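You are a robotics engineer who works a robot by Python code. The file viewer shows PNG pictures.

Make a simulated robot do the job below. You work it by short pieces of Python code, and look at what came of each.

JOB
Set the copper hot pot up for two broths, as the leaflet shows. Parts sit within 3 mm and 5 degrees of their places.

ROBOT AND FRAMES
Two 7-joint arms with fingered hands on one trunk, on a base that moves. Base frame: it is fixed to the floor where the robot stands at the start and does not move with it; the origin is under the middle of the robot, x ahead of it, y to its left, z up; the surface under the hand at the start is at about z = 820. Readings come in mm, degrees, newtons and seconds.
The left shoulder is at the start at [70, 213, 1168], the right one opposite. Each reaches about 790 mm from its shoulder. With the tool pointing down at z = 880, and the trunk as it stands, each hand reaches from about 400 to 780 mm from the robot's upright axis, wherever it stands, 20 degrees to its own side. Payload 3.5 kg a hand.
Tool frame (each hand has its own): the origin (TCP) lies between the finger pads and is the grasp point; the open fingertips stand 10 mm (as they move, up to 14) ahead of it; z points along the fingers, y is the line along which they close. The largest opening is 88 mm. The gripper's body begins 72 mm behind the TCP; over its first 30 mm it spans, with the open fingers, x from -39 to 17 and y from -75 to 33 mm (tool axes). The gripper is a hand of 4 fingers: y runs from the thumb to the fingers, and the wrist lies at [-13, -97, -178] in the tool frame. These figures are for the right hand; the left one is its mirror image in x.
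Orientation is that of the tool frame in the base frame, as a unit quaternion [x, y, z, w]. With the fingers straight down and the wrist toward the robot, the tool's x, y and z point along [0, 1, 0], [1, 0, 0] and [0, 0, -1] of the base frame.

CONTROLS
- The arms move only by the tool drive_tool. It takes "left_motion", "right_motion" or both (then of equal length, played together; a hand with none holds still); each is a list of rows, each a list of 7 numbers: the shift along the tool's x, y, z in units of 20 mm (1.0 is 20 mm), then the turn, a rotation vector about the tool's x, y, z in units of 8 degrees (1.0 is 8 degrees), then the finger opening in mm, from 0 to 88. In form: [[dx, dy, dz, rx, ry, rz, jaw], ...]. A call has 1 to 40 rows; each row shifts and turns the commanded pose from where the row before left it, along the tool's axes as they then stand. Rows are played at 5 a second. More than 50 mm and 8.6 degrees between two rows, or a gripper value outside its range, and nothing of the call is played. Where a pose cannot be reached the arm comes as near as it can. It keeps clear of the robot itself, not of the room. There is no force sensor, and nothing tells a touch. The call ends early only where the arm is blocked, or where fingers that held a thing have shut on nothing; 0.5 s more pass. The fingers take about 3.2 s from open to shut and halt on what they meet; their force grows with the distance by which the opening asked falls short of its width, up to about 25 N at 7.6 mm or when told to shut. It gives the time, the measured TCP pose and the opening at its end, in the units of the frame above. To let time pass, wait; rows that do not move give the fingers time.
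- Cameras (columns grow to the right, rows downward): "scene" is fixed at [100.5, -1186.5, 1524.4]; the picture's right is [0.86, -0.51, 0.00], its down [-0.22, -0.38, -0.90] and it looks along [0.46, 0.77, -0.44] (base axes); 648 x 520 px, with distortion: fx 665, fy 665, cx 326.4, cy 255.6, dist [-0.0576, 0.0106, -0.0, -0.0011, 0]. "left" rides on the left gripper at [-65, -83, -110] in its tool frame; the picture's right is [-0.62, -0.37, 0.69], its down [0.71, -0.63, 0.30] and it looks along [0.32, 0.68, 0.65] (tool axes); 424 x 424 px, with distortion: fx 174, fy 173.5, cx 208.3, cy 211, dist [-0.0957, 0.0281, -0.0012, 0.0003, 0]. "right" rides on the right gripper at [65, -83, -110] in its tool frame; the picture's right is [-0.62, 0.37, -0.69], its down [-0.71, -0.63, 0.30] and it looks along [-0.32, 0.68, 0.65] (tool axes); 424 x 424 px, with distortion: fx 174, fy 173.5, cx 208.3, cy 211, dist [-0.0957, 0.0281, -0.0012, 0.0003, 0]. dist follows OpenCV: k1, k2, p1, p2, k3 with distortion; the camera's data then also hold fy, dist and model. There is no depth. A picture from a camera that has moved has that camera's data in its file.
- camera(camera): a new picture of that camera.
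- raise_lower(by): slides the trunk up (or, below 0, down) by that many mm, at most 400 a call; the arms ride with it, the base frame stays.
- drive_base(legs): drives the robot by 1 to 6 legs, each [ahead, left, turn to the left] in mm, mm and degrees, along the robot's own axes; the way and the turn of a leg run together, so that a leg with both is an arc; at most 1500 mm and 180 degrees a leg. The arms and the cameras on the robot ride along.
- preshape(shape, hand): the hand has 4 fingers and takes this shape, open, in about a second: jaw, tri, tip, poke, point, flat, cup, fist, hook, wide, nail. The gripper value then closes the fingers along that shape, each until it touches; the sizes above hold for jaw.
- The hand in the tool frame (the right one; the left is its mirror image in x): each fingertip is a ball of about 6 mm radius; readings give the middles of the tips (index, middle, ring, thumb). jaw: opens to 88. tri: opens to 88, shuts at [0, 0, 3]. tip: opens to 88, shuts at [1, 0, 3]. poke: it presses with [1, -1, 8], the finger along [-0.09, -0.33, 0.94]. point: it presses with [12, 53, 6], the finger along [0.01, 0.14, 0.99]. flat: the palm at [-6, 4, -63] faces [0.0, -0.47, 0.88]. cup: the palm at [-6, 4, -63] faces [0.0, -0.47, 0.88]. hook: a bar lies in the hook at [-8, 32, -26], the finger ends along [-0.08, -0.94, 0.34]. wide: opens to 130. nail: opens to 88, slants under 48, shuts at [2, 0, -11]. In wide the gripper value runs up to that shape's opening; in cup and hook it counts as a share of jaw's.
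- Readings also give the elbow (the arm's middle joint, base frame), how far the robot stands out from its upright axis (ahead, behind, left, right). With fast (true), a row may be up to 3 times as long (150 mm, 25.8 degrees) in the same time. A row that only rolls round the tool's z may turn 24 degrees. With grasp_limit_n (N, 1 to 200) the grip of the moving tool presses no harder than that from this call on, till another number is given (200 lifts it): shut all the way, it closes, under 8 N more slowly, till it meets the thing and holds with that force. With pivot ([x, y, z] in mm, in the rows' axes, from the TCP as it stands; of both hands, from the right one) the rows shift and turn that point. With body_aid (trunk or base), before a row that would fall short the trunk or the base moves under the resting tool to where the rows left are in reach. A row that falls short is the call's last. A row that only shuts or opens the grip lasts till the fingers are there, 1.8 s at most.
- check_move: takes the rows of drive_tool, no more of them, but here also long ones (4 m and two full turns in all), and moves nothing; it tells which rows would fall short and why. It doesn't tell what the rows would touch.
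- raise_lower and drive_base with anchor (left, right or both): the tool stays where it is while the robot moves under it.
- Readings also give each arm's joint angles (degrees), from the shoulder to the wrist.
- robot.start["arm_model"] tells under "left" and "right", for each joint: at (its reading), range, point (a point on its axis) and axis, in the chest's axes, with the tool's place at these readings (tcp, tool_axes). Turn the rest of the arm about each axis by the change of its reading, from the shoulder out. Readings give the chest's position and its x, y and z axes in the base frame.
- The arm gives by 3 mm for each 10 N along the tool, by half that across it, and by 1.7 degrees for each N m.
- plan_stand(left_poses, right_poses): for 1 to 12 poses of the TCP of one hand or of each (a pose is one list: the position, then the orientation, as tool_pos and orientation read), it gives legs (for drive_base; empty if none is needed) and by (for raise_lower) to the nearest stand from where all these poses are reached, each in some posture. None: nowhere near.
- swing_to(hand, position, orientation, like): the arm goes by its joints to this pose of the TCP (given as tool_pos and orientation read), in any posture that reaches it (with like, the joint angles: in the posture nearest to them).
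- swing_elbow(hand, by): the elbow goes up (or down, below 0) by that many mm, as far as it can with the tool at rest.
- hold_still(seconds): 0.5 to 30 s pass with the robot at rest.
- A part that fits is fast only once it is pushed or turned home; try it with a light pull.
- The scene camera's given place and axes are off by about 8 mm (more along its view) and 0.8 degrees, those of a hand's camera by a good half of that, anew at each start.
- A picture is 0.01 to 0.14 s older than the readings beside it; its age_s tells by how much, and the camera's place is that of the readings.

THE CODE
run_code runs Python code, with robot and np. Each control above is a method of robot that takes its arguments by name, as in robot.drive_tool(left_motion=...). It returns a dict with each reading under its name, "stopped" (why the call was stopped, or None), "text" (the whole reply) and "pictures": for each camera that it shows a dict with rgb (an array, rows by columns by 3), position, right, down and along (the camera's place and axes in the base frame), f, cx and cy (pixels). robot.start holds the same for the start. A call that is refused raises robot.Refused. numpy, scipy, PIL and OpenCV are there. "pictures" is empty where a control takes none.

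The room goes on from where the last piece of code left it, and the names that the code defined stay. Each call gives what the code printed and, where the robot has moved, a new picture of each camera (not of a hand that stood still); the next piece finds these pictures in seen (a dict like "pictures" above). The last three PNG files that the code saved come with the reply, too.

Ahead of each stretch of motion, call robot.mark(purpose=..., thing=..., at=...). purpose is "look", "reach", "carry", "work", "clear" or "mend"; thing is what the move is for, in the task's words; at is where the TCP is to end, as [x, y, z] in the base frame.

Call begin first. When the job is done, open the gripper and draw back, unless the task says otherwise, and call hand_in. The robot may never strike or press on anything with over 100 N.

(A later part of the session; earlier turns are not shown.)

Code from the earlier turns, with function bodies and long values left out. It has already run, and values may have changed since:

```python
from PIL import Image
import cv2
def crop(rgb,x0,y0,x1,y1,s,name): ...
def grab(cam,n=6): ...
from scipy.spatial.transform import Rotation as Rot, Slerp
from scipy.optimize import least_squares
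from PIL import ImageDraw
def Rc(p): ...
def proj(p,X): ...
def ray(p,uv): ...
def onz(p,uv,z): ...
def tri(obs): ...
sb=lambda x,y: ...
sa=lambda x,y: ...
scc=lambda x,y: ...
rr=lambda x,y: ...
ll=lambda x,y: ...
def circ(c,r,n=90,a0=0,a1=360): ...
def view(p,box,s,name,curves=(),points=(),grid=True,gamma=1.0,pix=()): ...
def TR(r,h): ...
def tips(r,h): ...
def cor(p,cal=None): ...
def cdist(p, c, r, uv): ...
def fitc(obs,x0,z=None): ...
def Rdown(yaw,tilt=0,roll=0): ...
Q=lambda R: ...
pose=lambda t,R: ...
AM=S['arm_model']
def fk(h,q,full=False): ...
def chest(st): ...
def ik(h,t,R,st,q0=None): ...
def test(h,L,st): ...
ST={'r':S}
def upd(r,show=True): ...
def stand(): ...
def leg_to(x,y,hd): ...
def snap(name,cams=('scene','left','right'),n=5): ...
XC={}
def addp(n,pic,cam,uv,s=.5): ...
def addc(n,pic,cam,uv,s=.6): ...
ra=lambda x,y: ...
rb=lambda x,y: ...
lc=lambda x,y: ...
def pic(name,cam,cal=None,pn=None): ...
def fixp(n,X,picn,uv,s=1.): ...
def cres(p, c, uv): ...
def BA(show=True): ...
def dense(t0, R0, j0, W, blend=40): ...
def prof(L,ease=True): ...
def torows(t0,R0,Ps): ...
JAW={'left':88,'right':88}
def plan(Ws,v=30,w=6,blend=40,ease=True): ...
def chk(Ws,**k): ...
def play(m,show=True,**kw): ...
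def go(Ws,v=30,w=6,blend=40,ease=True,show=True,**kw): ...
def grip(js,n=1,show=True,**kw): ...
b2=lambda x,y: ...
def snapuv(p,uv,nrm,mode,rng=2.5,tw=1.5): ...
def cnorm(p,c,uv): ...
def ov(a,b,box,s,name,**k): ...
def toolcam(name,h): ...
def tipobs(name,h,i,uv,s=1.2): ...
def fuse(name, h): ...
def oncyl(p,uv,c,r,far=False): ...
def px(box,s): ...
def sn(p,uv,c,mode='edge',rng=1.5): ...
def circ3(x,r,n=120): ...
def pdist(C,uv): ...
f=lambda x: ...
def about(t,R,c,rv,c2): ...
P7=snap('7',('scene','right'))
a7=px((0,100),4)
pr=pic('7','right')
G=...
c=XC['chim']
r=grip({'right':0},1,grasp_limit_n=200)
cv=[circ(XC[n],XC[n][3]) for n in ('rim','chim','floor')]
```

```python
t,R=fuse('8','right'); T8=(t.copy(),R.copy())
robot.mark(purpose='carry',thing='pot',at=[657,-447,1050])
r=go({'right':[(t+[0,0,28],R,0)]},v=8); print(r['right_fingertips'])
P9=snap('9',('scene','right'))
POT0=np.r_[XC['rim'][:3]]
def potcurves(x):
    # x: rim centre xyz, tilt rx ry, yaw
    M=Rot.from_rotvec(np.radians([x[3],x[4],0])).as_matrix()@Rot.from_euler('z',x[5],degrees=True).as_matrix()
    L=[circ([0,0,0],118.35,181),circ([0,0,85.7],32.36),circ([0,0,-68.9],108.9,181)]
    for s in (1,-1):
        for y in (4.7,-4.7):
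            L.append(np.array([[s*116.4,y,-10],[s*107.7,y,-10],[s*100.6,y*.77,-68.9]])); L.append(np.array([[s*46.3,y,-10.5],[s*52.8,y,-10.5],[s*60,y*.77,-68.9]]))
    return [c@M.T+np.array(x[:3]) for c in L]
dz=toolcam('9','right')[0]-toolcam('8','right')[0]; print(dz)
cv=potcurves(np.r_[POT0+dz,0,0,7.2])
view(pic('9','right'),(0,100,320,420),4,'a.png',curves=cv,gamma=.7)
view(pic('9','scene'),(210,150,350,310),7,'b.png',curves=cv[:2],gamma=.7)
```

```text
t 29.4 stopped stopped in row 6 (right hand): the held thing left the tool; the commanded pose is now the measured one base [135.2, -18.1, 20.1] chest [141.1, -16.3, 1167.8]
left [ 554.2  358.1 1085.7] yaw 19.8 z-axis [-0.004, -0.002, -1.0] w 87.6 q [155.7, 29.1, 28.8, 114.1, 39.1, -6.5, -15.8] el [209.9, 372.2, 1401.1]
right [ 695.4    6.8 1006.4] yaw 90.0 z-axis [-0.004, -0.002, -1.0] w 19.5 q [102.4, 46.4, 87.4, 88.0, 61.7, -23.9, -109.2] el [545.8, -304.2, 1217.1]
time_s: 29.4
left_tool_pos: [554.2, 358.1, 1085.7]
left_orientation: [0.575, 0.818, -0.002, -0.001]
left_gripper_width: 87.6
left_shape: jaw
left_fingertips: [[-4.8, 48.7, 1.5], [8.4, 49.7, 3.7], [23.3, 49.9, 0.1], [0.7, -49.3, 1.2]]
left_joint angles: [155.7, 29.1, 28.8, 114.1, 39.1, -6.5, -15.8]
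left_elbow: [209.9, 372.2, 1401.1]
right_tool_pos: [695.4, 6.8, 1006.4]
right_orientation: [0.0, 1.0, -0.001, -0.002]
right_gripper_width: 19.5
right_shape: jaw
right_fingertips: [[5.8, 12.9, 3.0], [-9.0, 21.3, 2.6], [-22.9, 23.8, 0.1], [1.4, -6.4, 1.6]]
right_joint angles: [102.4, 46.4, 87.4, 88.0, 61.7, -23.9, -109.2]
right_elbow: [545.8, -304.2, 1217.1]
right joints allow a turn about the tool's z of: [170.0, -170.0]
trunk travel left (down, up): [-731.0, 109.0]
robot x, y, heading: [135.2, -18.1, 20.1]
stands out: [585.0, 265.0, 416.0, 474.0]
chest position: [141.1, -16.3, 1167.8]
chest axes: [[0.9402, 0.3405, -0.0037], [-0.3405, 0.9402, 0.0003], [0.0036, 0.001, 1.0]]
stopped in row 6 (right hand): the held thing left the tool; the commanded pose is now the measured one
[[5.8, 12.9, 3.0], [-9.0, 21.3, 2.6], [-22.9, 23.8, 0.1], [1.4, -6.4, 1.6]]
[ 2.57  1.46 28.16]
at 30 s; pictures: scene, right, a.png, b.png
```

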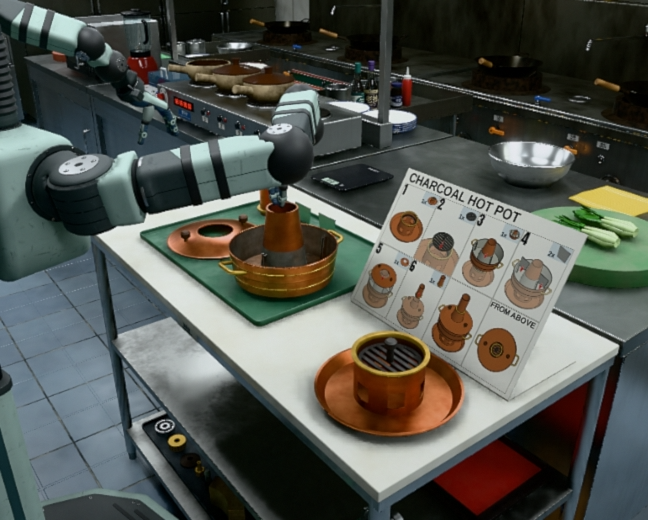

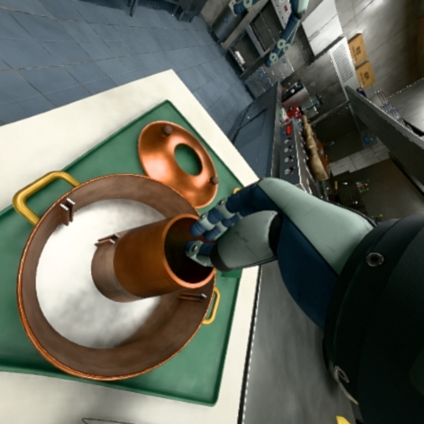

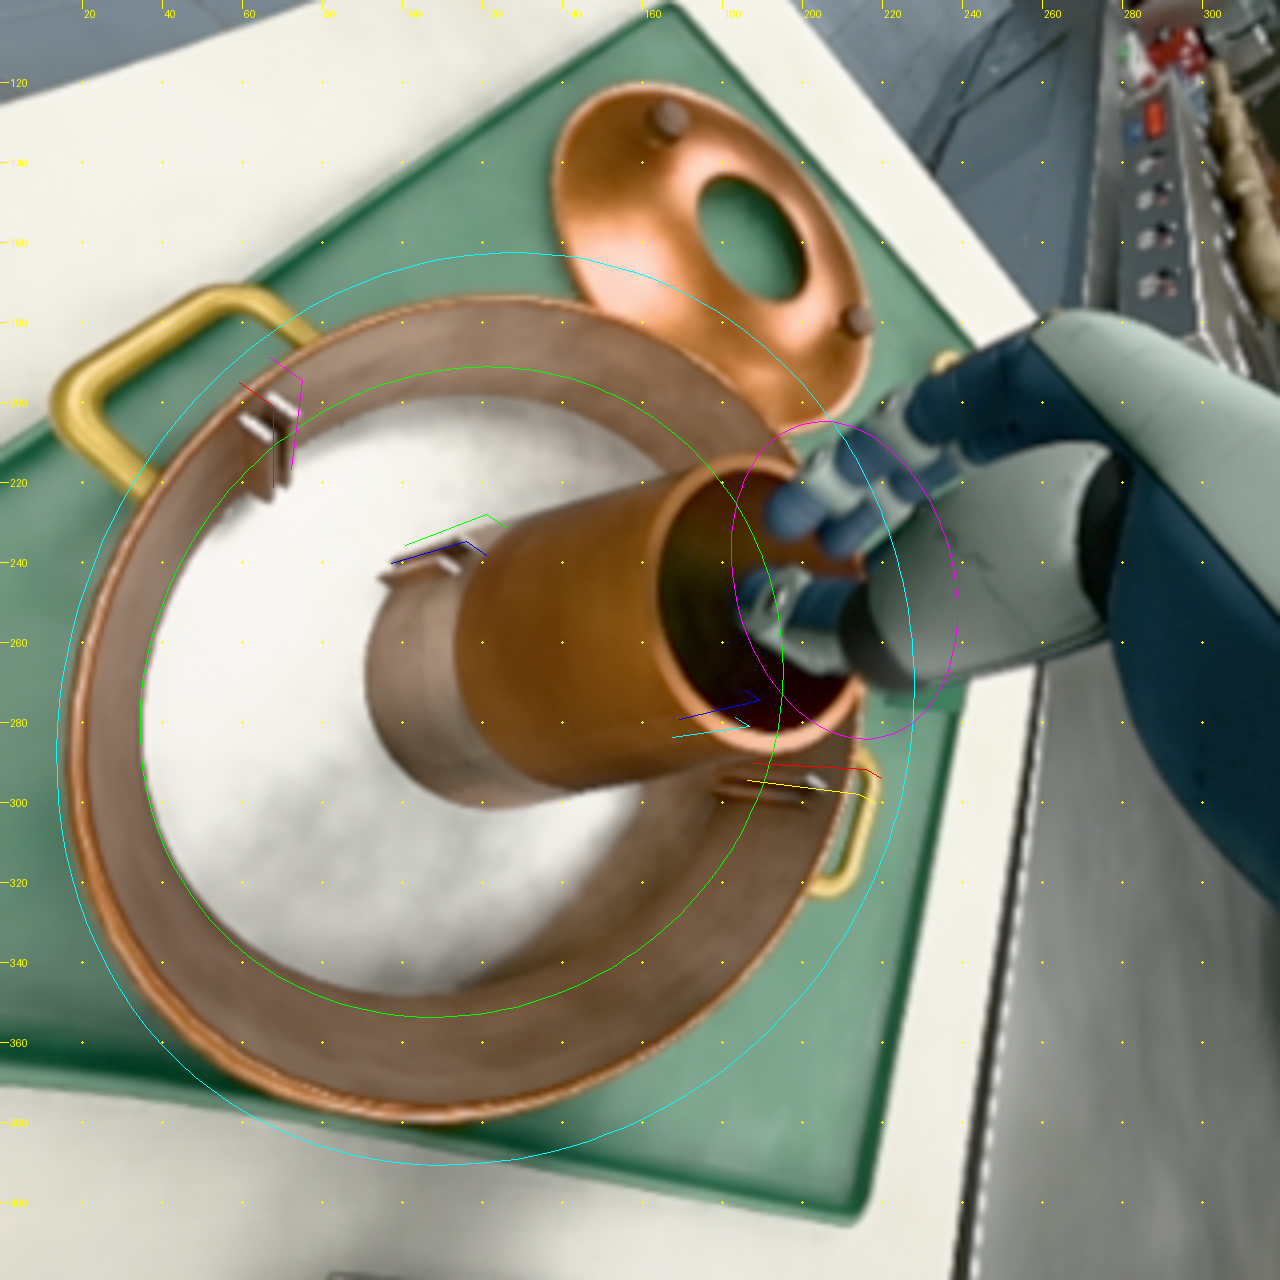

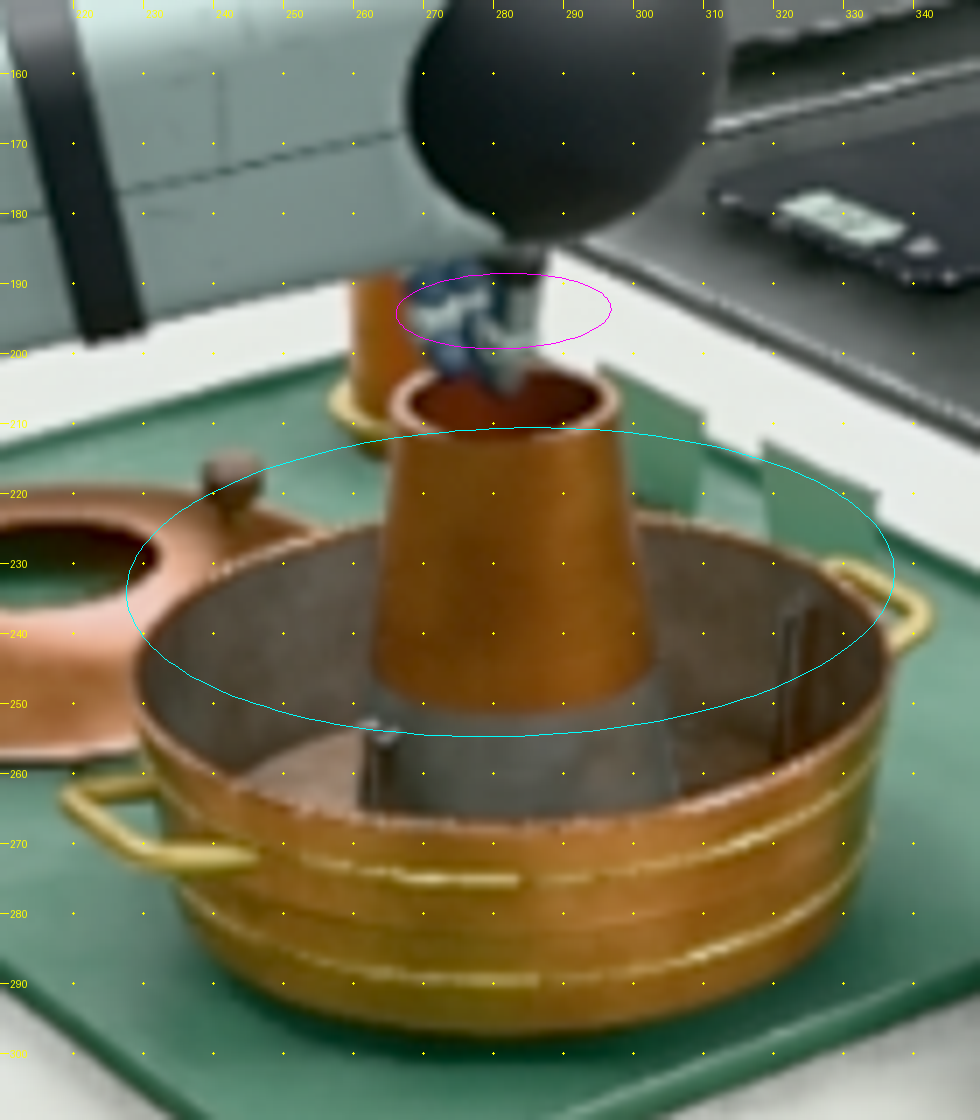

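```python
def handle(rb,wb,ww,z,s,rc=8):
    A=np.array([112,ww]);B=np.array([rb,wb]);u=(A-B)/np.linalg.norm(A-B); a=B+u*rc; b=B+[0,-rc]
    half=[A]+[(1-k)**2*a+2*k*(1-k)*B+k*k*b for k in np.linspace(0,1,8)]
    P=np.array(half+[[x,-y] for x,y in half[::-1]])
    P=np.concatenate([np.linspace(P[i],P[i+1],4,endpoint=False) for i in range(len(P)-1)]+[P[-1:]])
    return np.c_[P*s,np.full(len(P),z)]
def potM(x): return Rot.from_rotvec(np.radians([x[3],x[4],0])).as_matrix()@Rot.from_euler('z',x[5],degrees=True).as_matrix()
HO=[(pic('7','right'),-1,[(37.5,224),(28,215.5),(20.5,207),(21.5,198),(35,188),(48,179.3),(56,176.7),(64,178.7),(75,187)]),
(pic('2','right'),1,[(40,263),(60,251),(76,241),(85,239),(96,242.5),(115,260),(131,275),(136.7,285),(134,296),(120,318)]),
(pic('3','right'),1,[(15,262),(45,246),(75,229),(92,224.5),(110,230),(135,253),(160,277),(168.5,292),(165,310),(145,343)]),
(pic('0','right'),-1,[rr(*a) for a in [(115,591),(85,603),(63,622),(90,650),(130,678),(180,706),(215,697),(245,685)]]),
(pic('0','left'),-1,[ll(*a) for a in [(820,550),(870,555),(905,553),(950,503),(990,458),(1002,436),(960,429),(920,427)]]),
(pic('0','scene'),-1,[sb(*a) for a in [(495,514),(470,517),(452,524),(480,548),(512,567),(545,567),(575,565)]]),
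(pic('0','scene'),1,[(326.5,230.3),(330,230.5),(335,233.3),(339.5,236.3),(337.3,240)]),
(pic('1','right'),1,[(139,195.5),(143,194),(147,196.5),(151,202),(155.3,209.5),(154.5,214),(152,216)])]
f=lambda v:np.concatenate([pdist(proj(p,handle(*v[:4],s)@potM([0,0,0,0,0,v[4]]).T+POT0),np.array(uv,float)) for p,s,uv in HO])
o=least_squares(f,[143,24,28,-16,7],loss='soft_l1',f_scale=.5); print(o.x,np.sqrt(np.mean(o.fun**2))); HG=o.x[:4]
p=pic('2','right'); X=handle(*HG,1)[34]@potM([0,0,0,0,0,7]).T+POT0; d=ray(p,[(119,255.5),(110.7,264)]); print('rod dia',np.linalg.norm(d[0]-d[1])*np.linalg.norm(X-p['position']))
# finger profile: scene picture 4 unwarped onto the tool plane x=0 and x=-23
def plane_view(p,t,R,x,name=None,s=6,box=(-70,70,-110,20)):
    ys=np.arange(box[0],box[1],1/s); zs=np.arange(box[2],box[3],1/s); Y,Z=np.meshgrid(ys,zs)
    uv=proj(p,t+np.c_[np.full(Y.size,x),Y.ravel(),Z.ravel()]@R.T).astype(np.float32)
    im=cv2.remap((255*(p['rgb']/255.)**.6).astype(np.uint8),uv[:,0].reshape(Y.shape),uv[:,1].reshape(Y.shape),cv2.INTER_CUBIC); im=Image.fromarray(im); d=ImageDraw.Draw(im)
    for y in range(box[0],box[1],10):
        d.text(((y-box[0])*s+2,0),str(y),fill='yellow')
        for z in range(box[2],box[3],10): d.ellipse([(y-box[0])*s-1.5,(z-box[2])*s-1.5,(y-box[0])*s+1.5,(z-box[2])*s+1.5],fill='red')
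    for z in range(box[2],box[3],10): d.text((0,(z-box[2])*s),str(z),fill='yellow')
    return im
def hcat(ims,name):
    W=Image.new('RGB',(sum(i.width for i in ims),max(i.height for i in ims))); x=0
    for i in ims: W.paste(i,(x,0)); x+=i.width
    W.save(name)
t,R=toolcam('4','right')
hcat([plane_view(pic('4','scene'),t,R,0),plane_view(pic('4','scene'),t,R,-23)],'a.png')
t,R=toolcam('0','right')
hcat([plane_view(pic('0','scene'),t,R,0),plane_view(pic('0','scene'),t,R,-23)],'b.png')
```

```text
[145.78  25.2   29.97 -17.3    7.82] 1.7092701713979659
rod dia 7.525869334924076
at 30 s; pictures: a.png, b.png
```

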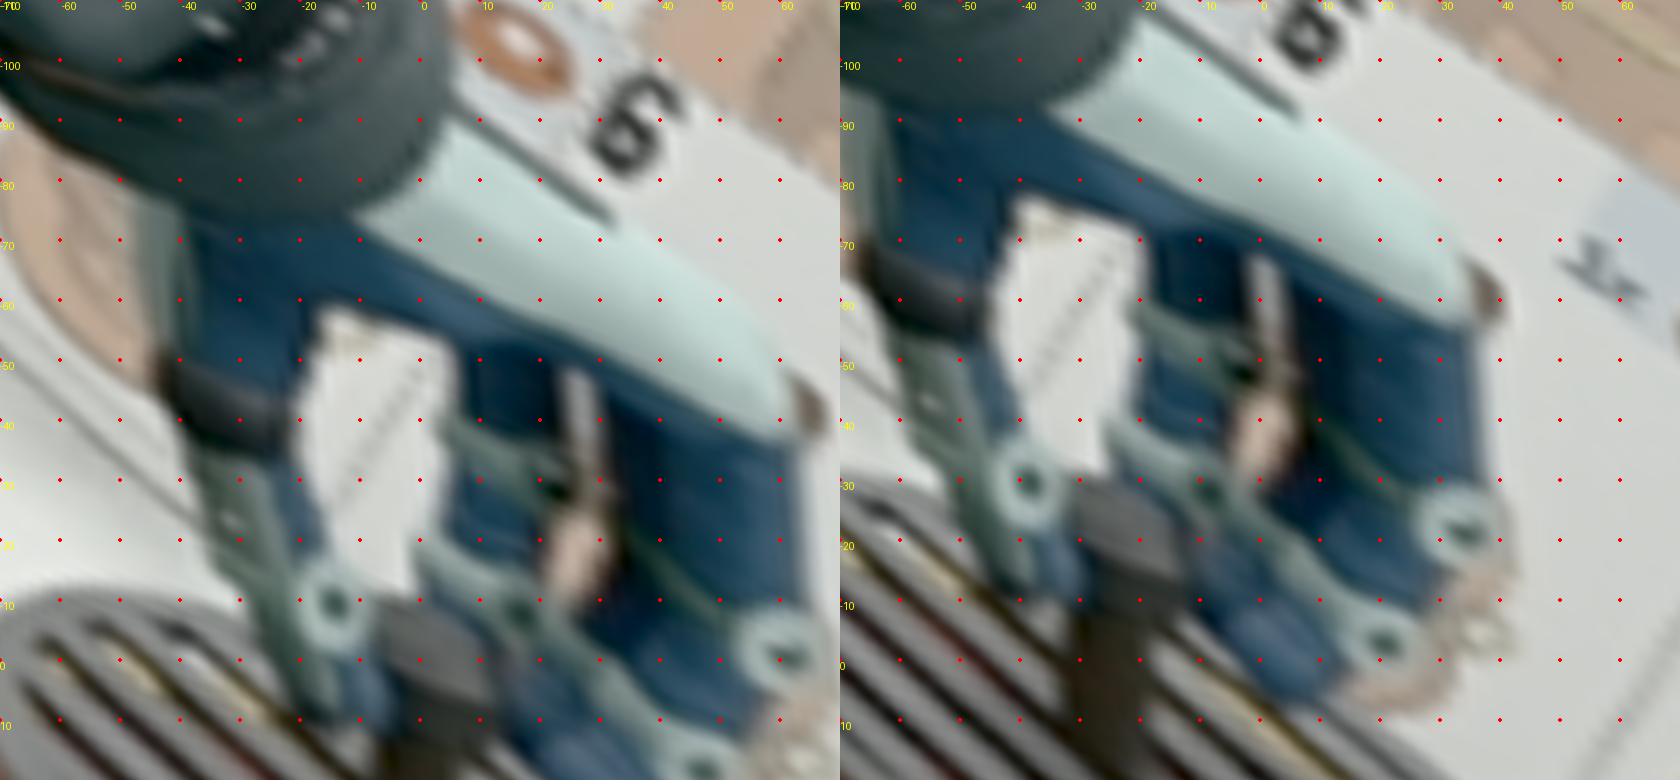

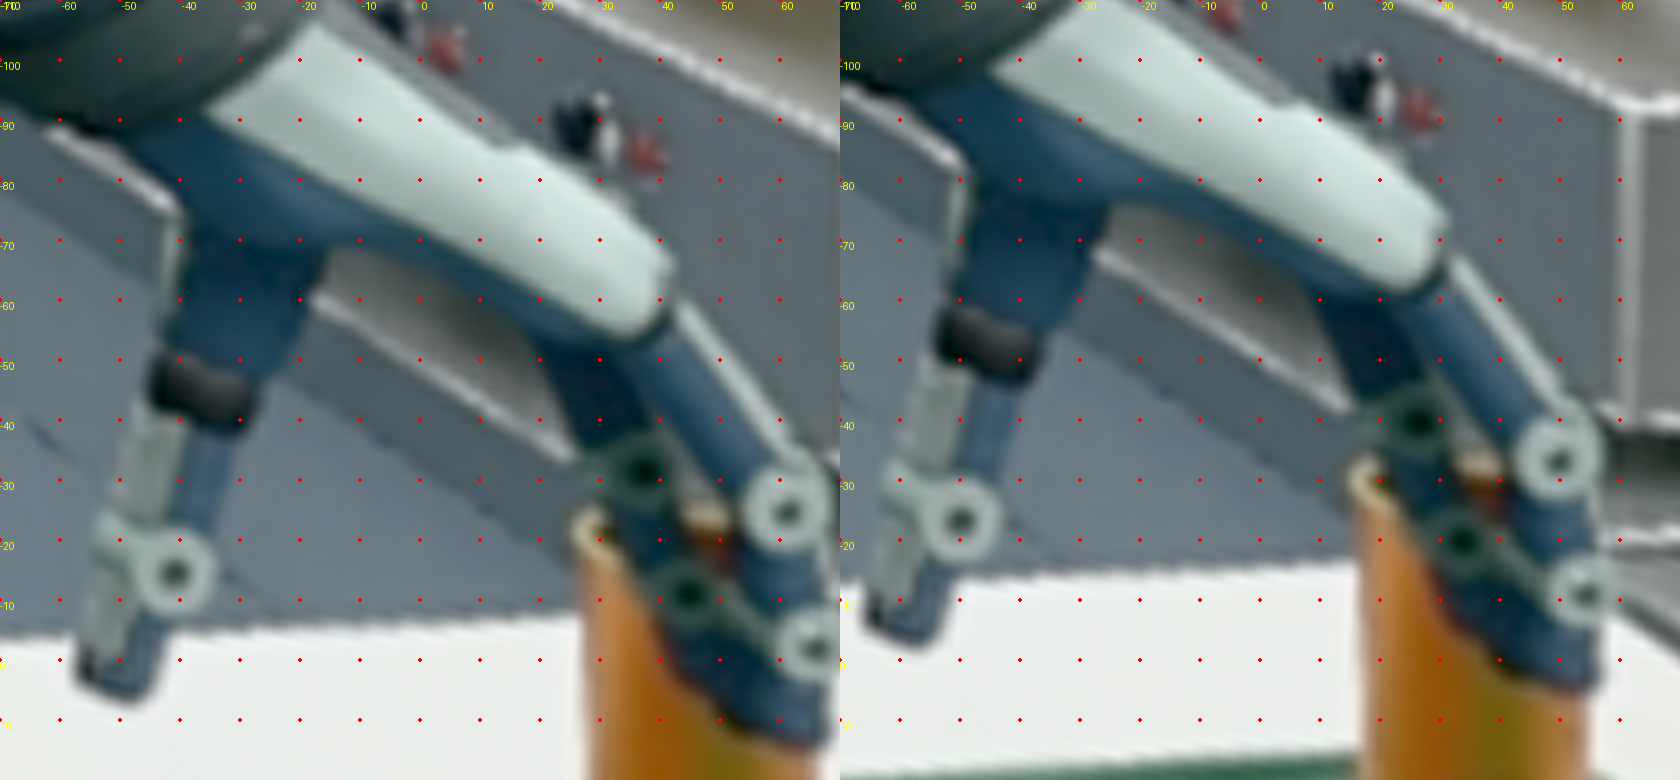

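```python
AX={h:np.array(AM[h]['axis'])/np.linalg.norm(AM[h]['axis'],axis=1)[:,None] for h in AM}; PT={h:np.array(AM[h]['point']) for h in AM}
def fkb(h,Qs):
    n=len(Qs); R=np.tile(np.eye(3),(n,1,1)); t=np.zeros((n,3)); P=[];A=[]
    for i in range(7):
        a=AX[h][i];p=PT[h][i]; P.append(R@p+t); A.append(R@a)
        th=np.radians(Qs[:,i]-AM[h]['at'][i]); K=np.array([[0,-a[2],a[1]],[a[2],0,-a[0]],[-a[1],a[0],0]])
        Ri=np.eye(3)+np.sin(th)[:,None,None]*K+(1-np.cos(th))[:,None,None]*(K@K)
        t=t+np.einsum('nij,nj->ni',R,p-Ri@p); R=R@Ri
    return R@np.array(AM[h]['tcp'])+t,R@np.array(AM[h]['tool_axes']).T,np.stack(P,1),np.stack(A,1)
RG=np.array(AM['left']['range'])
def ikb(h,T,RR,Q0,it=60):
    q=np.array(Q0,float).copy()
    for k in range(it):
        t,R,P,A=fkb(h,q); e=np.c_[T-t,200*Rot.from_matrix(RR@R.transpose(0,2,1)).as_rotvec()]
        J=np.concatenate([np.cross(A,t[:,None]-P),200*A],2).transpose(0,2,1)*np.pi/180
        Ji=J.transpose(0,2,1)@np.linalg.inv(J@J.transpose(0,2,1)+.02*np.eye(6))
        g=8*(np.exp(-(q-RG[:,0])/15)-np.exp(-(RG[:,1]-q)/15))*(k<it-8)
        dq=np.einsum('nij,nj->ni',Ji,e-np.einsum('nij,nj->ni',J,g))+g
        dq/=np.maximum(1,abs(dq).max(1)/15)[:,None]; q=np.clip(q+dq,RG[:,0]+1,RG[:,1]-1)
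    return q,np.linalg.norm(e,axis=1),np.minimum(q-RG[:,0],RG[:,1]-q).min(1),P
def solve(h,poses,sts,j7s=(-110,-20,80,150)):
    T=[];RR=[];Q0=[]
    for (t,R),st in zip(poses,sts):
        c,C=chest(st)
        for j in j7s: T.append(C.T@(t-c)); RR.append(C.T@R); Q0.append([120,45,50,90,40,-10,j])
    q,e,m,P=ikb(h,np.array(T),np.array(RR),Q0); sc=np.where(e<1,m,-e).reshape(-1,len(j7s)); i=sc.argmax(1); k=np.arange(len(i))
    return q.reshape(-1,len(j7s),7)[k,i],sc[k,i],P.reshape(-1,len(j7s),7,3)[k,i]
def hgrasp(c,az,mode,tilt,h,zb=-6):
    R=Rdown(az,tilt) if mode=='T' else Rdown(az+180,-tilt)
    B=np.array(c)+[HG[0]*np.cos(np.radians(az)),HG[0]*np.sin(np.radians(az)),HG[3]]
    xo=(-3 if mode=='T' else -9)*(1 if h=='right' else -1)
    return B-R@[xo,0,zb],R
sts=[(135-.108*(y+20)-b,y,hd,z) for y in range(-600,301,100) for b in (0,100) for hd in range(-60,61,15) for z in (1100,1170,1250)]
def best(c,azR,mR,tR,mL,tL,n=2):
    qr,sr,_=solve('right',[hgrasp(c,azR,mR,tR,'right')]*len(sts),sts); ql,sl,_=solve('left',[hgrasp(c,azR+180,mL,tL,'left')]*len(sts),sts)
    s=np.minimum(sr,sl)
    for i in np.argsort(-s)[:n]: print('  ',np.round(sts[i]),round(s[i]),'R',qr[i].round(0),'L',ql[i].round(0))
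import time; t0=time.time()
for mR,tR,mL,tL in [('T',25,'T',25),('T',25,'F',15),('T',15,'T',40)]:
    print(mR,tR,mL,tL); print(' start, right far'); best(POT0+[0,0,50],7,mR,tR,mL,tL); print(' start, right near'); best(POT0+[0,0,50],187,mL,tL,mR,tR); print(' end'); best([657,-451,1010],-83.5,mR,tR,mL,tL)
print(time.time()-t0)
```

```text
T 25 T 25
 start, right far
   [ 133.    0.   15. 1170.] -15 R [ 97.  -5.  -2.  20.  -0. -64.  13.] L [109. -22.  70.  64.  75. -40. 169.]
   [ 133.    0.   15. 1100.] -15 R [103.  -5.  -2.  20.  -0. -71.  12.] L [122. -22.  68.  64.  74. -53. 169.]
 start, right near
   [ 133.    0.  -15. 1170.] -1 R [114. -20.  64.  73.  68. -43. 160.] L [ 92.  -1.  -5.  11.  -0. -70.  23.]
   [ 133.    0.  -15. 1100.] -1 R [126. -20.  63.  73.  67. -55. 159.] L [ 99.  -1.  -5.  11.  -0. -77.  23.]
 end
   [ 198. -600.   15. 1250.] 30 R [123.   7.  40. 101.  54. -26.  93.] L [123.  10.  32.  94.  50. -25.  67.]
   [ 198. -600.   15. 1170.] 29 R [136.   7.  40. 103.  55. -37.  91.] L [135.   9.  31.  95.  51. -36.  64.]
T 25 F 15
 start, right far
   [ 154. -200.   45. 1250.] 25 R [ 96.  10.  -4.  34.   3. -51.  25.] L [ 80.   2.  75. 104.  39.  56. -50.]
   [ 165. -300.   60. 1250.] 24 R [ 95.  19.  -6.  32.   4. -53.  30.] L [ 80.   1.  74.  92.  24.  36. -73.]
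 start, right near
   [ 111.  200.  -45. 1170.] 28 R [ 96.   5.  74. 100.  32.  29. -58.] L [102.  15.  -9.  31.   3. -62.  33.]
   [ 111.  200.  -45. 1100.] 28 R [108.   5.  76. 102.  37.  22. -47.] L [109.  14. -11.  30.   3. -69.  32.]
 end
   [ 165. -300.    0. 1250.] 43 R [127.  20.  16.  93.  41. -26.  55.] L [  97.   34.   63.  101.   15.  -14. -100.]
   [ 154. -200.    0. 1250.] 40 R [126.  25.   5.  82.  35. -31.  43.] L [ 93.  17.  67.  89.  16. -11. -94.]
T 15 T 40
 start, right far
   [ 144. -100.   30. 1250.] 5 R [ 95.   8.  33.  36.  43. -26. -19.] L [ 95. -18.  73.  78.  72.  -6. 164.]
   [ 154. -200.   45. 1100.] 3 R [118.  14.  20.  51.  46. -37.  -8.] L [125. -20.  71.  78.  63. -36. 154.]
 start, right near
   [ 122.  100.  -30. 1100.] 9 R [125. -14.  69.  83.  63. -34. 153.] L [114.   8.  18.  43.  45. -43.  -6.]
   [ 122.  100.  -30. 1170.] 8 R [113. -15.  68.  83.  64. -23. 153.] L [106.  10.  26.  41.  48. -33.  -9.]
 end
   [ 187. -500.   15. 1250.] 31 R [129.   8.  26. 108.  52. -24.  89.] L [118.  12.  44.  94.  45. -26.  73.]
   [ 187. -500.   15. 1170.] 29 R [141.   8.  28. 109.  55. -35.  84.] L [130.  12.  44.  95.  48. -37.  73.]
10.684919595718384
at 30 s; pictures: none, as the robot has not moved
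```

```python
def hg(c,az,h,tilt,skew=0,roll=0,zb=-6,xo=-5,yb=0):
    e=np.array([np.cos(np.radians(az)),np.sin(np.radians(az)),0])
    R=Rot.from_rotvec(e*np.radians(roll)).as_matrix()@Rdown(az+skew,tilt)
    B=np.array(c)+HG[0]*e+[0,0,HG[3]]
    return B-R@[xo*(1 if h=='right' else -1),yb,zb],R
for near,far,sg in (('left','right',1),('right','left',-1)):
    sts=[(135-.108*(y+20),y,sg*hd,z) for y in -60-sg*np.arange(0,401,50) for hd in range(15,91,15) for z in (1100,1170,1250)]
    c=POT0+[0,0,30]
    qf,sf,_=solve(far,[hg(c,6,far,18)]*len(sts),sts,(0,))
    for tilt,skew,roll in [(45,0,0),(60,0,0),(45,-15,0),(45,0,15),(45,0,-15),(45,-15,15),(45,-15,-15),(30,-25,0)]:
        qn,sn_,_=solve(near,[hg(c,186,near,tilt,sg*skew,sg*roll)]*len(sts),sts,(130,)); s=np.minimum(sf,sn_); i=s.argmax()
        print(near,tilt,skew,roll,np.round(sts[i]),round(s[i]),'near',qn[i].round(0),'far',qf[i].round(0))
```

```text
left 45 0 0 [ 161. -260.   45. 1100.] 15 near [121.  -8.  68.  88.  60. -25. 150.] far [107.   2.  -2.  32.  18. -58.  19.]
left 60 0 0 [ 161. -260.   45. 1170.] 20 near [104.  -0.  72. 101.  59.  10. 152.] far [100.   3.  -2.  31.  16. -53.  22.]
left 45 -15 0 [ 150. -160.   30. 1170.] 18 near [111.  -3.  68. 100.  60. -10. 154.] far [ 98.  -5.  -3.  27.   9. -54.  21.]
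left 45 0 15 [ 161. -260.   45. 1100.] 25 near [115.   2.  71.  89.  53. -28. 147.] far [107.   2.  -2.  32.  18. -58.  19.]
left 45 0 -15 [ 161. -260.   45. 1100.] 4 near [125. -19.  65.  85.  67. -23. 152.] far [107.   2.  -2.  32.  18. -58.  19.]
left 45 -15 15 [ 161. -260.   45. 1100.] 25 near [117.   3.  66.  89.  47. -31. 134.] far [107.   2.  -2.  32.  18. -58.  19.]
left 45 -15 -15 [ 150. -160.   30. 1100.] 8 near [128. -15.  67.  95.  66. -25. 157.] far [106.  -5.  -2.  29.  11. -59.  18.]
left 30 -25 0 [ 150. -160.   30. 1100.] 10 near [128. -13.  59.  86.  58. -45. 139.] far [106.  -5.  -2.  29.  11. -59.  18.]
right 45 0 0 [ 118.  140.  -30. 1100.] 17 near [121.  -6.  69.  91.  61. -23. 154.] far [106.   0.  -5.  29.  11. -60.  24.]
right 60 0 0 [ 107.  240.  -45. 1100.] 19 near [114.  -4.  70.  87.  51. -10. 136.] far [102.  10. -14.  21.   1. -66.  39.]
right 45 -15 0 [ 118.  140.  -30. 1100.] 19 near [123.  -4.  65.  92.  55. -26. 140.] far [106.   0.  -5.  29.  11. -60.  24.]
right 45 0 15 [ 118.  140.  -30. 1170.] 23 near [105.   4.  70.  91.  53. -17. 147.] far [ 98.   0.  -6.  27.   8. -55.  28.]
right 45 0 -15 [ 118.  140.  -30. 1100.] 5 near [125. -18.  66.  87.  67. -22. 156.] far [106.   0.  -5.  29.  11. -60.  24.]
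right 45 -15 15 [ 118.  140.  -30. 1170.] 23 near [108.   4.  64.  92.  46. -21. 134.] far [ 98.   0.  -6.  27.   8. -55.  28.]
right 45 -15 -15 [ 129.   40.  -15. 1100.] 9 near [128. -14.  67.  96.  67. -25. 160.] far [102.  -7.  -7.  22.   1. -63.  26.]
right 30 -25 0 [ 129.   40.  -15. 1100.] 12 near [128. -11.  60.  88.  58. -44. 142.] far [102.  -7.  -7.  22.   1. -63.  26.]
at 30 s; pictures: none, as the robot has not moved
```

```python
def potmodel(x):
    M=potM(x); c=np.array(x[:3]); T=lambda P:np.array(P)@M.T+c
    return dict(rim=T(circ([0,0,0],118.35,181)),chim=T(circ([0,0,85.7],32.36)),floor=T(circ([0,0,-68.9],108.9,181)),hf=T(handle(*HG,1)),hn=T(handle(*HG,-1)))
def potfit(obs,x0,pobs=(),prior=None):
    def f(x):
        m=potmodel(x); M=potM(x)
        r=[pdist(proj(p,m[k]),np.array(uv,float)) for p,k,uv in obs]+[proj(p,M@np.array(X)+x[:3])[0]-uv for p,X,uv in pobs]
        if prior is not None: r.append((x-np.array(x0))/np.array(prior))
        return np.concatenate(r)
    o=least_squares(f,np.array(x0,float),loss='soft_l1',f_scale=.5); print('pot',o.x,'rms %.2f'%np.sqrt(np.mean(o.fun**2))); return o.x
pr,ps=pic('9','right'),pic('9','scene'); a9=px((0,100),4); b9=px((210,150),7)
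obs=[(pr,'rim',sn(pr,a9([(500,297),(350,327),(230,405),(145,520),(85,700),(92,870),(160,1005),(290,1095),(430,1116),(570,1092),(700,1022),(800,895),(620,315),(720,372)]),XC['rim'],1.,1.5)),
(pr,'chim',a9([(745,462),(690,478),(660,530),(652,600),(668,670),(715,725),(775,743),(830,722)])),
(pr,'hn',a9([(150,490),(110,455),(75,415),(82,385),(140,345),(195,308),(228,297),(265,306),(305,335)])),(pr,'hf',a9([(868,770),(860,815),(846,865),(830,887),(812,885)])),
(ps,'chim',b9([(400,402),(425,375),(575,371),(610,397),(580,424),(505,437),(430,428)])),
(ps,'rim',sn(ps,b9([(140,670),(175,745),(290,802),(450,824),(600,820),(750,783),(860,718),(888,655),(850,588),(750,535),(660,516),(330,535),(220,578)]),XC['rim'],.8,1.)),
(ps,'hn',b9([(135,788),(95,790),(73,799),(105,828),(150,856),(195,858),(235,856)])),(ps,'hf',b9([(830,573),(855,572),(890,590),(922,612),(905,638)]))]
X9=potfit(obs,np.r_[POT0,0,0,7],prior=[99,99,.3,.05,.05,99])
GR=dict(tilt=18); GL=dict(tilt=45,skew=-6,roll=8)
def both(c,az): return hg(c,az,'right',**GR),hg(c,az+180,'left',**GL)
def rep(c,az,st):
    a,b=both(c,az); qr,sr,Pr=solve('right',[a],[st],(30,)); ql,sl,Pl=solve('left',[b],[st],(120,)); cc,C=chest(st)
    print(np.round(c),round(az),st,'R',sr.round(0),qr[0].round(0),(C@Pr[0,3]+cc).round(0),'L',sl.round(0),ql[0].round(0),(C@Pl[0,3]+cc).round(0))
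for st in [(161,-260,45,1168),(157,-220,40,1168),(157,-220,40,1120),(161,-260,42,1168)]:
    for dz in (0,60,125): rep(X9[:3]+[0,0,dz],X9[5],st)
for st in [(161,-260,-2,1168),(170,-380,5,1168),(180,-480,10,1168),(140,-480,10,1168),(170,-380,-5,1168)]:
    for dz in (70,125): rep([657,-451,909+dz],-83.5,st)
```

```text
pot [701.57   6.46 908.54  -0.    -0.     5.59] rms 0.62
[702.   6. 909.] 6 (161, -260, 45, 1168) R [23.] [ 94.   3.  -8.  25.   6. -54.  32.] [ 583. -166. 1161.] L [19.] [104.  -4.  65.  85.  53. -16. 138.] [ 295.  110. 1229.]
[702.   6. 969.] 6 (161, -260, 45, 1168) R [26.] [102.   3.  -4.  30.  14. -56.  23.] [ 580. -165. 1205.] L [20.] [113.  -3.  66.  88.  53. -23. 141.] [ 283.  104. 1274.]
[ 702.    6. 1034.] 6 (161, -260, 45, 1168) R [25.] [109.   2.  -7.  30.  12. -63.  24.] [ 575. -168. 1236.] L [21.] [122.  -2.  68.  87.  54. -32. 143.] [ 266.   92. 1317.]
[702.   6. 909.] 6 (157, -220, 40, 1168) R [24.] [ 96.   1.  -3.  29.  12. -51.  23.] [ 578. -152. 1170.] L [21.] [104.  -2.  67.  91.  55. -11. 145.] [ 317.  146. 1227.]
[702.   6. 969.] 6 (157, -220, 40, 1168) R [24.] [104.   1.   1.  33.  19. -54.  16.] [ 575. -153. 1211.] L [22.] [113.  -1.  69.  93.  56. -18. 149.] [ 304.  142. 1273.]
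[ 702.    6. 1034.] 6 (157, -220, 40, 1168) R [23.] [110.   0.  -2.  32.  17. -61.  17.] [ 569. -156. 1243.] L [22.] [122.   0.  71.  93.  56. -28. 150.] [ 286.  131. 1317.]
[702.   6. 909.] 6 (157, -220, 40, 1120) R [24.] [102.   1.   1.  32.  19. -53.  17.] [ 575. -152. 1156.] L [22.] [111.  -1.  69.  93.  55. -17. 148.] [ 307.  143. 1216.]
[702.   6. 969.] 6 (157, -220, 40, 1120) R [23.] [109.   0.  -1.  33.  19. -58.  16.] [ 570. -155. 1187.] L [22.] [119.  -0.  71.  94.  56. -25. 150.] [ 291.  135. 1258.]
[ 702.    6. 1034.] 6 (157, -220, 40, 1120) R [23.] [113.   0.  -8.  29.   8. -68.  24.] [ 567. -159. 1208.] L [22.] [128.   0.  72.  91.  57. -36. 150.] [ 272.  119. 1297.]
[702.   6. 909.] 6 (161, -260, 42, 1168) R [-6.] [ 91.  -0. -12.  20.   0. -56.  38.] [ 580. -187. 1112.] L [23.] [105.   0.  64.  89.  52. -14. 140.] [ 301.  119. 1233.]
[702.   6. 969.] 6 (161, -260, 42, 1168) R [9.] [ 93.   1. -11.  11.  -0. -66.  36.] [ 582. -181. 1156.] L [24.] [114.   1.  66.  91.  53. -21. 143.] [ 288.  114. 1277.]
[ 702.    6. 1034.] 6 (161, -260, 42, 1168) R [-1.] [ 99.   1. -11.  11.  -0. -72.  35.] [ 582. -181. 1189.] L [25.] [123.   2.  67.  91.  54. -31. 145.] [ 271.  102. 1320.]
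[ 657 -451  979] -84 (161, -260, -2, 1168) R [33.] [131.  18.  18.  89.  51. -28.  47.] [ 453. -565. 1333.] L [25.] [120.   2.  50.  83.  43. -42.  92.] [ 503.  -73. 1300.]
[ 657 -451 1034] -84 (161, -260, -2, 1168) R [32.] [138.  15.  15.  88.  52. -35.  45.] [ 434. -553. 1362.] L [25.] [127.   2.  50.  83.  44. -50.  92.] [ 484.  -72. 1332.]
[ 657 -451  979] -84 (170, -380, 5, 1168) R [31.] [135.  14.  23. 101.  53. -27.  66.] [ 486. -628. 1353.] L [32.] [123.   9.  45.  90.  42. -42.  80.] [ 475. -112. 1312.]
[ 657 -451 1034] -84 (170, -380, 5, 1168) R [28.] [142.  13.  22. 101.  54. -35.  63.] [ 461. -622. 1382.] L [32.] [130.   9.  45.  89.  44. -50.  80.] [ 456. -115. 1343.]
[ 657 -451  979] -84 (180, -480, 10, 1168) R [30.] [134.   9.  29. 104.  54. -31.  80.] [ 515. -668. 1356.] L [37.] [125.  14.  38.  90.  42. -45.  68.] [ 450. -163. 1317.]
[ 657 -451 1034] -84 (180, -480, 10, 1168) R [28.] [142.   8.  29. 103.  55. -39.  76.] [ 487. -668. 1386.] L [36.] [132.  13.  38.  89.  44. -52.  68.] [ 431. -169. 1347.]
[ 657 -451  979] -84 (140, -480, 10, 1168) R [29.] [130.   6.  26.  93.  53. -35.  74.] [ 486. -653. 1341.] L [30.] [121.   7.  35.  77.  39. -52.  66.] [ 428. -191. 1302.]
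[ 657 -451 1034] -84 (140, -480, 10, 1168) R [27.] [138.   4.  24.  92.  54. -43.  70.] [ 461. -648. 1370.] L [29.] [128.   6.  34.  76.  41. -59.  65.] [ 412. -198. 1331.]
[ 657 -451  979] -84 (170, -380, -5, 1168) R [26.] [129.   3.  30.  89.  54. -32.  62.] [ 466. -619. 1334.] L [41.] [127.  23.  41. 101.  43. -37.  83.] [ 500.  -95. 1321.]
[ 657 -451 1034] -84 (170, -380, -5, 1168) R [24.] [136.   1.  28.  89.  55. -40.  59.] [ 444. -611. 1363.] L [35.] [135.  23.  42. 101.  46. -44.  83.] [ 479.  -95. 1350.]
at 30 s; pictures: none, as the robot has not moved
```

```python
S1=(166,-225,43,1168); S2=(175,-390,0,1168)
def xf(tR,sa_,sb_):
    ca,Ca=chest(sa_); cb,Cb=chest(sb_); return cb+Cb@Ca.T@(np.array(tR[0])-ca),Cb@Ca.T@tR[1]
for dz in (0,125): rep(X9[:3]+[0,0,dz],X9[5],S1)
cm=xf(([657,-451,1034],np.eye(3)),S2,S1)[0]; rep(cm,-83.5+43,S1); rep([657,-451,979],-83.5,S2)
def dense(t0,R0,j0,W,blend=40):
    K=[(np.array(t0,float),R0,j0)]+[(np.array(t,float),R,j) for t,R,j in W]
    qs=[Rot.from_matrix(k[1]).as_quat() for k in K]
    for i in range(1,len(qs)):
        if qs[i]@qs[i-1]<0: qs[i]=-qs[i]
    V=np.array([np.r_[k[0],q,k[2]] for k,q in zip(K,qs)]); out=[V[0]]; U=np.linspace(0,1,21)[1:]
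    for i in range(1,len(V)):
        s=out[-1]
        if i<len(V)-1 and blend>0:
            la=max(np.linalg.norm(V[i,:3]-V[i-1,:3]),1e-3); lb=max(np.linalg.norm(V[i+1,:3]-V[i,:3]),1e-3)
            a=V[i]+(V[i-1]-V[i])*min(.5,blend/la); b=V[i]+(V[i+1]-V[i])*min(.5,blend/lb)
            out+=[s+(a-s)*u for u in U]+[(1-u)**2*a+2*u*(1-u)*V[i]+u*u*b for u in U]
        else: out+=[s+(V[i]-s)*u for u in U]
    return np.array(out)
def plan(Ws,v=30,w=6,blend=40,ease=True):
    D={}
    for h,W in Ws.items():
        t0,R0=TR(ST['r'],h); V=dense(t0,R0,JAW[h],W,blend); Rq=Rot.from_quat(V[:,3:7]); da=np.degrees((Rq[1:]*Rq[:-1].inv()).magnitude())
        s=np.r_[0,np.cumsum(np.maximum(np.maximum(np.linalg.norm(np.diff(V[:,:3],axis=0),axis=1)/v,da/w),1e-7))]; D[h]=(t0,R0,V,s)
    u=prof(max(d[3][-1] for d in D.values()),ease); out={}
    for h,(t0,R0,V,s) in D.items():
        X=np.stack([np.interp(u*s[-1],s,V[:,k]) for k in range(8)],1)
        out[h+'_motion']=torows(t0,R0,[(x[:3],Rot.from_quat(x[3:7]).as_matrix(),x[7]) for x in X])
    return out
def back(g,d): return g[0]-g[1][:,2]*d,g[1]
gR,gL=both(X9[:3],X9[5]); cur=stand()
seq=[(back(gR,45),back(gL,45)),(gR,gL),both(X9[:3]+[0,0,100],X9[5]),both(cm,-40.5)]
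print(gR[0],gL[0], xf(TR(ST['r'],'right'),cur,S1)[0], xf(TR(ST['r'],'left'),cur,S1)[0])
WR=[xf(([850,20,1040],gR[1]),S1,cur)+(20,)]+[xf(a,S1,cur)+(20,) for a,b in seq]
WL=[xf(([500,150,1060],Rdown(110,30)),S1,cur)+(20,),xf(([510,-8,1000],gL[1]),S1,cur)+(20,)]+[xf(b,S1,cur)+(20,) for a,b in seq]
chk({'right':WR,'left':WL},v=50,w=8.5,ease=False,blend=0)
```

```text
[702.   6. 909.] 6 (166, -225, 43, 1168) R [29.] [100.   6.  11.  37.  30. -42.   8.] [ 593. -149. 1192.] L [19.] [104.  -4.  68.  90.  55. -11. 144.] [ 313.  140. 1227.]
[ 702.    6. 1034.] 6 (166, -225, 43, 1168) R [27.] [114.   4.   6.  40.  32. -54.   6.] [ 579. -154. 1263.] L [21.] [122.  -2.  72.  92.  56. -29. 149.] [ 282.  124. 1317.]
[ 560.   59. 1034.] -40 (166, -225, 43, 1168) R [30.] [139.   7.  27.  96.  54. -37.  63.] [ 531. -204. 1375.] L [37.] [133.  18.  43.  97.  45. -46.  81.] [ 187.  184. 1349.]
[ 657 -451  979] -84 (175, -390, 0, 1168) R [31.] [132.   8.  28.  97.  53. -30.  66.] [ 481. -630. 1346.] L [41.] [126.  18.  43.  98.  43. -39.  81.] [ 489. -104. 1319.]
[844.32  25.46 885.53] [560.82  -3.41 886.4 ] [ 672.36   15.92 1006.6 ] [ 405.59  284.59 1085.9 ]
28 rows; every row is in reach
left fingertips at the last pose, as now bent (base frame): [[537.0, 248.0, 974.0], [524.0, 243.0, 974.0], [510.0, 241.0, 978.0], [565.0, 186.0, 1045.0]]
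right fingertips at the last pose, as now bent (base frame): [[683.0, -38.0, 1006.0], [674.0, -51.0, 1003.0], [662.0, -58.0, 1006.0], [674.0, -30.0, 1010.0]]
at 30 s; pictures: scene, right
```

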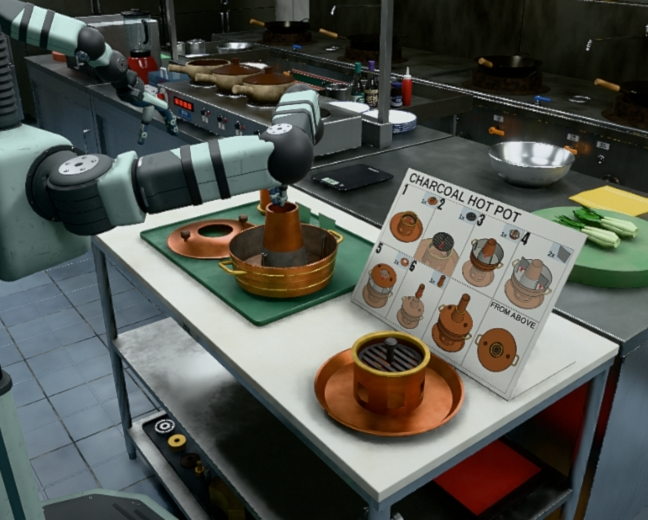

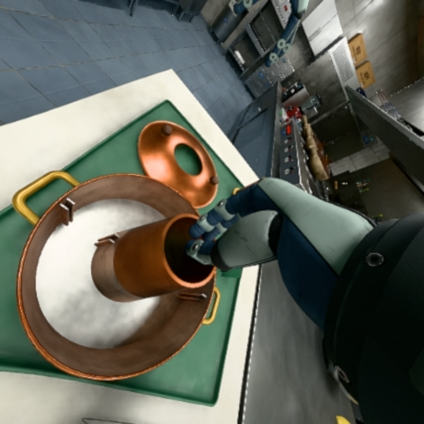

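```python
robot.mark(purpose='mend',thing='pot',at=[float(v) for v in gR[0]])
t,R=fuse('9','right')
go({'right':[(t+[5,0,35],Rdown(88),15),(t+[40,0,62],Rdown(62,5),24)]},v=25,w=7,blend=20,show=False)
robot.mark(purpose='reach',thing='pot handles',at=[float(v) for v in gR[0]])
upd(robot.drive_base(legs=[leg_to(*S1[:3])]))
P10=snap('10')
```

```text
t 34.1 stopped None base [169.0, -224.6, 43.1] chest [169.9, -222.9, 1167.8]
left [ 402.8  285.4 1084.4] yaw 43.1 z-axis [-0.002, -0.004, -1.0] w 87.6 q [155.7, 29.1, 28.8, 114.1, 39.2, -6.5, -15.8] el [80.7, 164.5, 1397.0]
right [ 707.1   34.9 1067. ] yaw 85.2 z-axis [-0.006, -0.088, -0.996] w 21.4 q [111.9, 39.8, 86.3, 81.3, 69.9, -13.9, -84.6] el [643.7, -298.4, 1258.4]
at 34 s; pictures: scene, right, left
```

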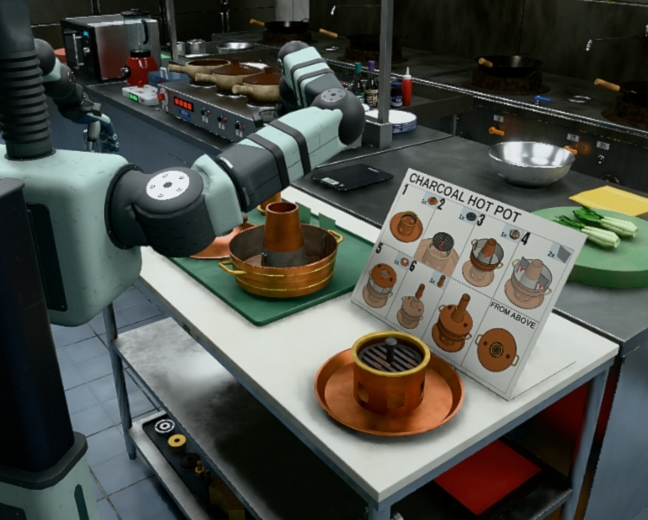

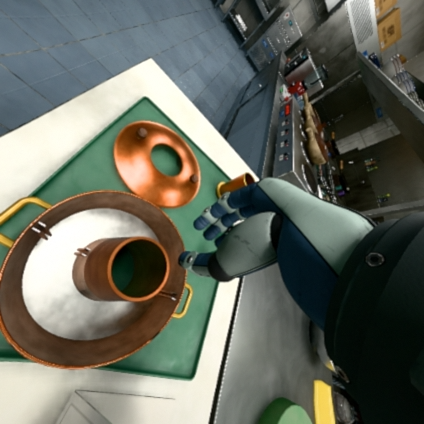

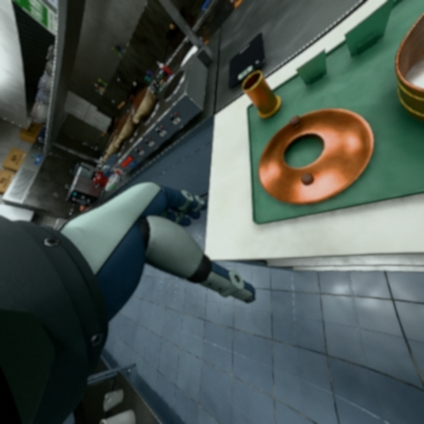

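```python
fuse('10','right'); fuse('10','left')
GR=dict(tilt=18,zb=-8); GL=dict(tilt=45,skew=-5,roll=6,zb=-8)
gR,gL=both(X9[:3],X9[5]); eo=np.array([np.cos(np.radians(X9[5])),np.sin(np.radians(X9[5])),0])
pL=gL[0]+2*gL[1][:,1]
W={'right':[([835,26,1045],gR[1],20),(gR[0]+4*eo+[0,0,38],gR[1],20)],
   'left':[([470,130,1040],Rdown(115,28),40),(pL-gL[1][:,2]*75,gL[1],18),(pL-gL[1][:,2]*28,gL[1],18)]}
chk(W,v=36,w=7.5)
r=go(W,v=36,w=7.5); print(r['right_fingertips'],r['left_fingertips'])
P11=snap('11'); m=potmodel(X9)
for h,n in (('right','a.png'),('left','b.png')):
    t,R=toolcam('11',h); print(h,t)
    view(pic('11',h),(60,150,300,400) if h=='right' else (120,150,360,400),5,n,curves=list(m.values()),points=t+np.array(r[h+'_fingertips'])@R.T,gamma=.7)
view(pic('11','scene'),(170,160,380,310),6,'c.png',curves=[m['hf'],m['hn']],points=list(tips(r,'left'))+list(tips(r,'right')),gamma=.7)
```

```text
22 rows; every row is in reach
left fingertips at the last pose, as now bent (base frame): [[508.0, -1.0, 867.0], [508.0, -15.0, 867.0], [506.0, -29.0, 870.0], [576.0, 2.0, 938.0]]
right fingertips at the last pose, as now bent (base frame): [[862.0, 33.0, 913.0], [863.0, 18.0, 913.0], [866.0, 4.0, 916.0], [829.0, 24.0, 925.0]]
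t 39.7 stopped None base [169.0, -224.6, 43.1] chest [170.4, -223.1, 1167.5]
left [540.5  -2.8 903.2] yaw -173.3 z-axis [0.714, -0.064, -0.698] w 16.7 q [109.3, -2.0, 67.1, 99.4, 54.2, -10.7, 151.2] el [302.1, 142.8, 1254.2]
right [849.1  27.5 923.3] yaw 5.6 z-axis [-0.309, -0.035, -0.951] w 19.7 q [96.9, 4.4, 26.1, 20.2, 54.7, -43.1, -17.6] el [588.6, -134.8, 1177.4]
[[5.3, 15.4, 3.8], [-9.4, 16.4, 3.8], [-22.9, 16.9, 1.0], [0.3, -17.1, 3.1]] [[-4.9, 14.2, 3.5], [8.7, 14.9, 4.0], [22.8, 14.6, 0.1], [0.4, -15.8, 3.7]]
right [847.9   27.59 923.36]
left [538.72  -1.29 902.95]
at 40 s; pictures: scene, right, left, a.png, b.png, c.png
```

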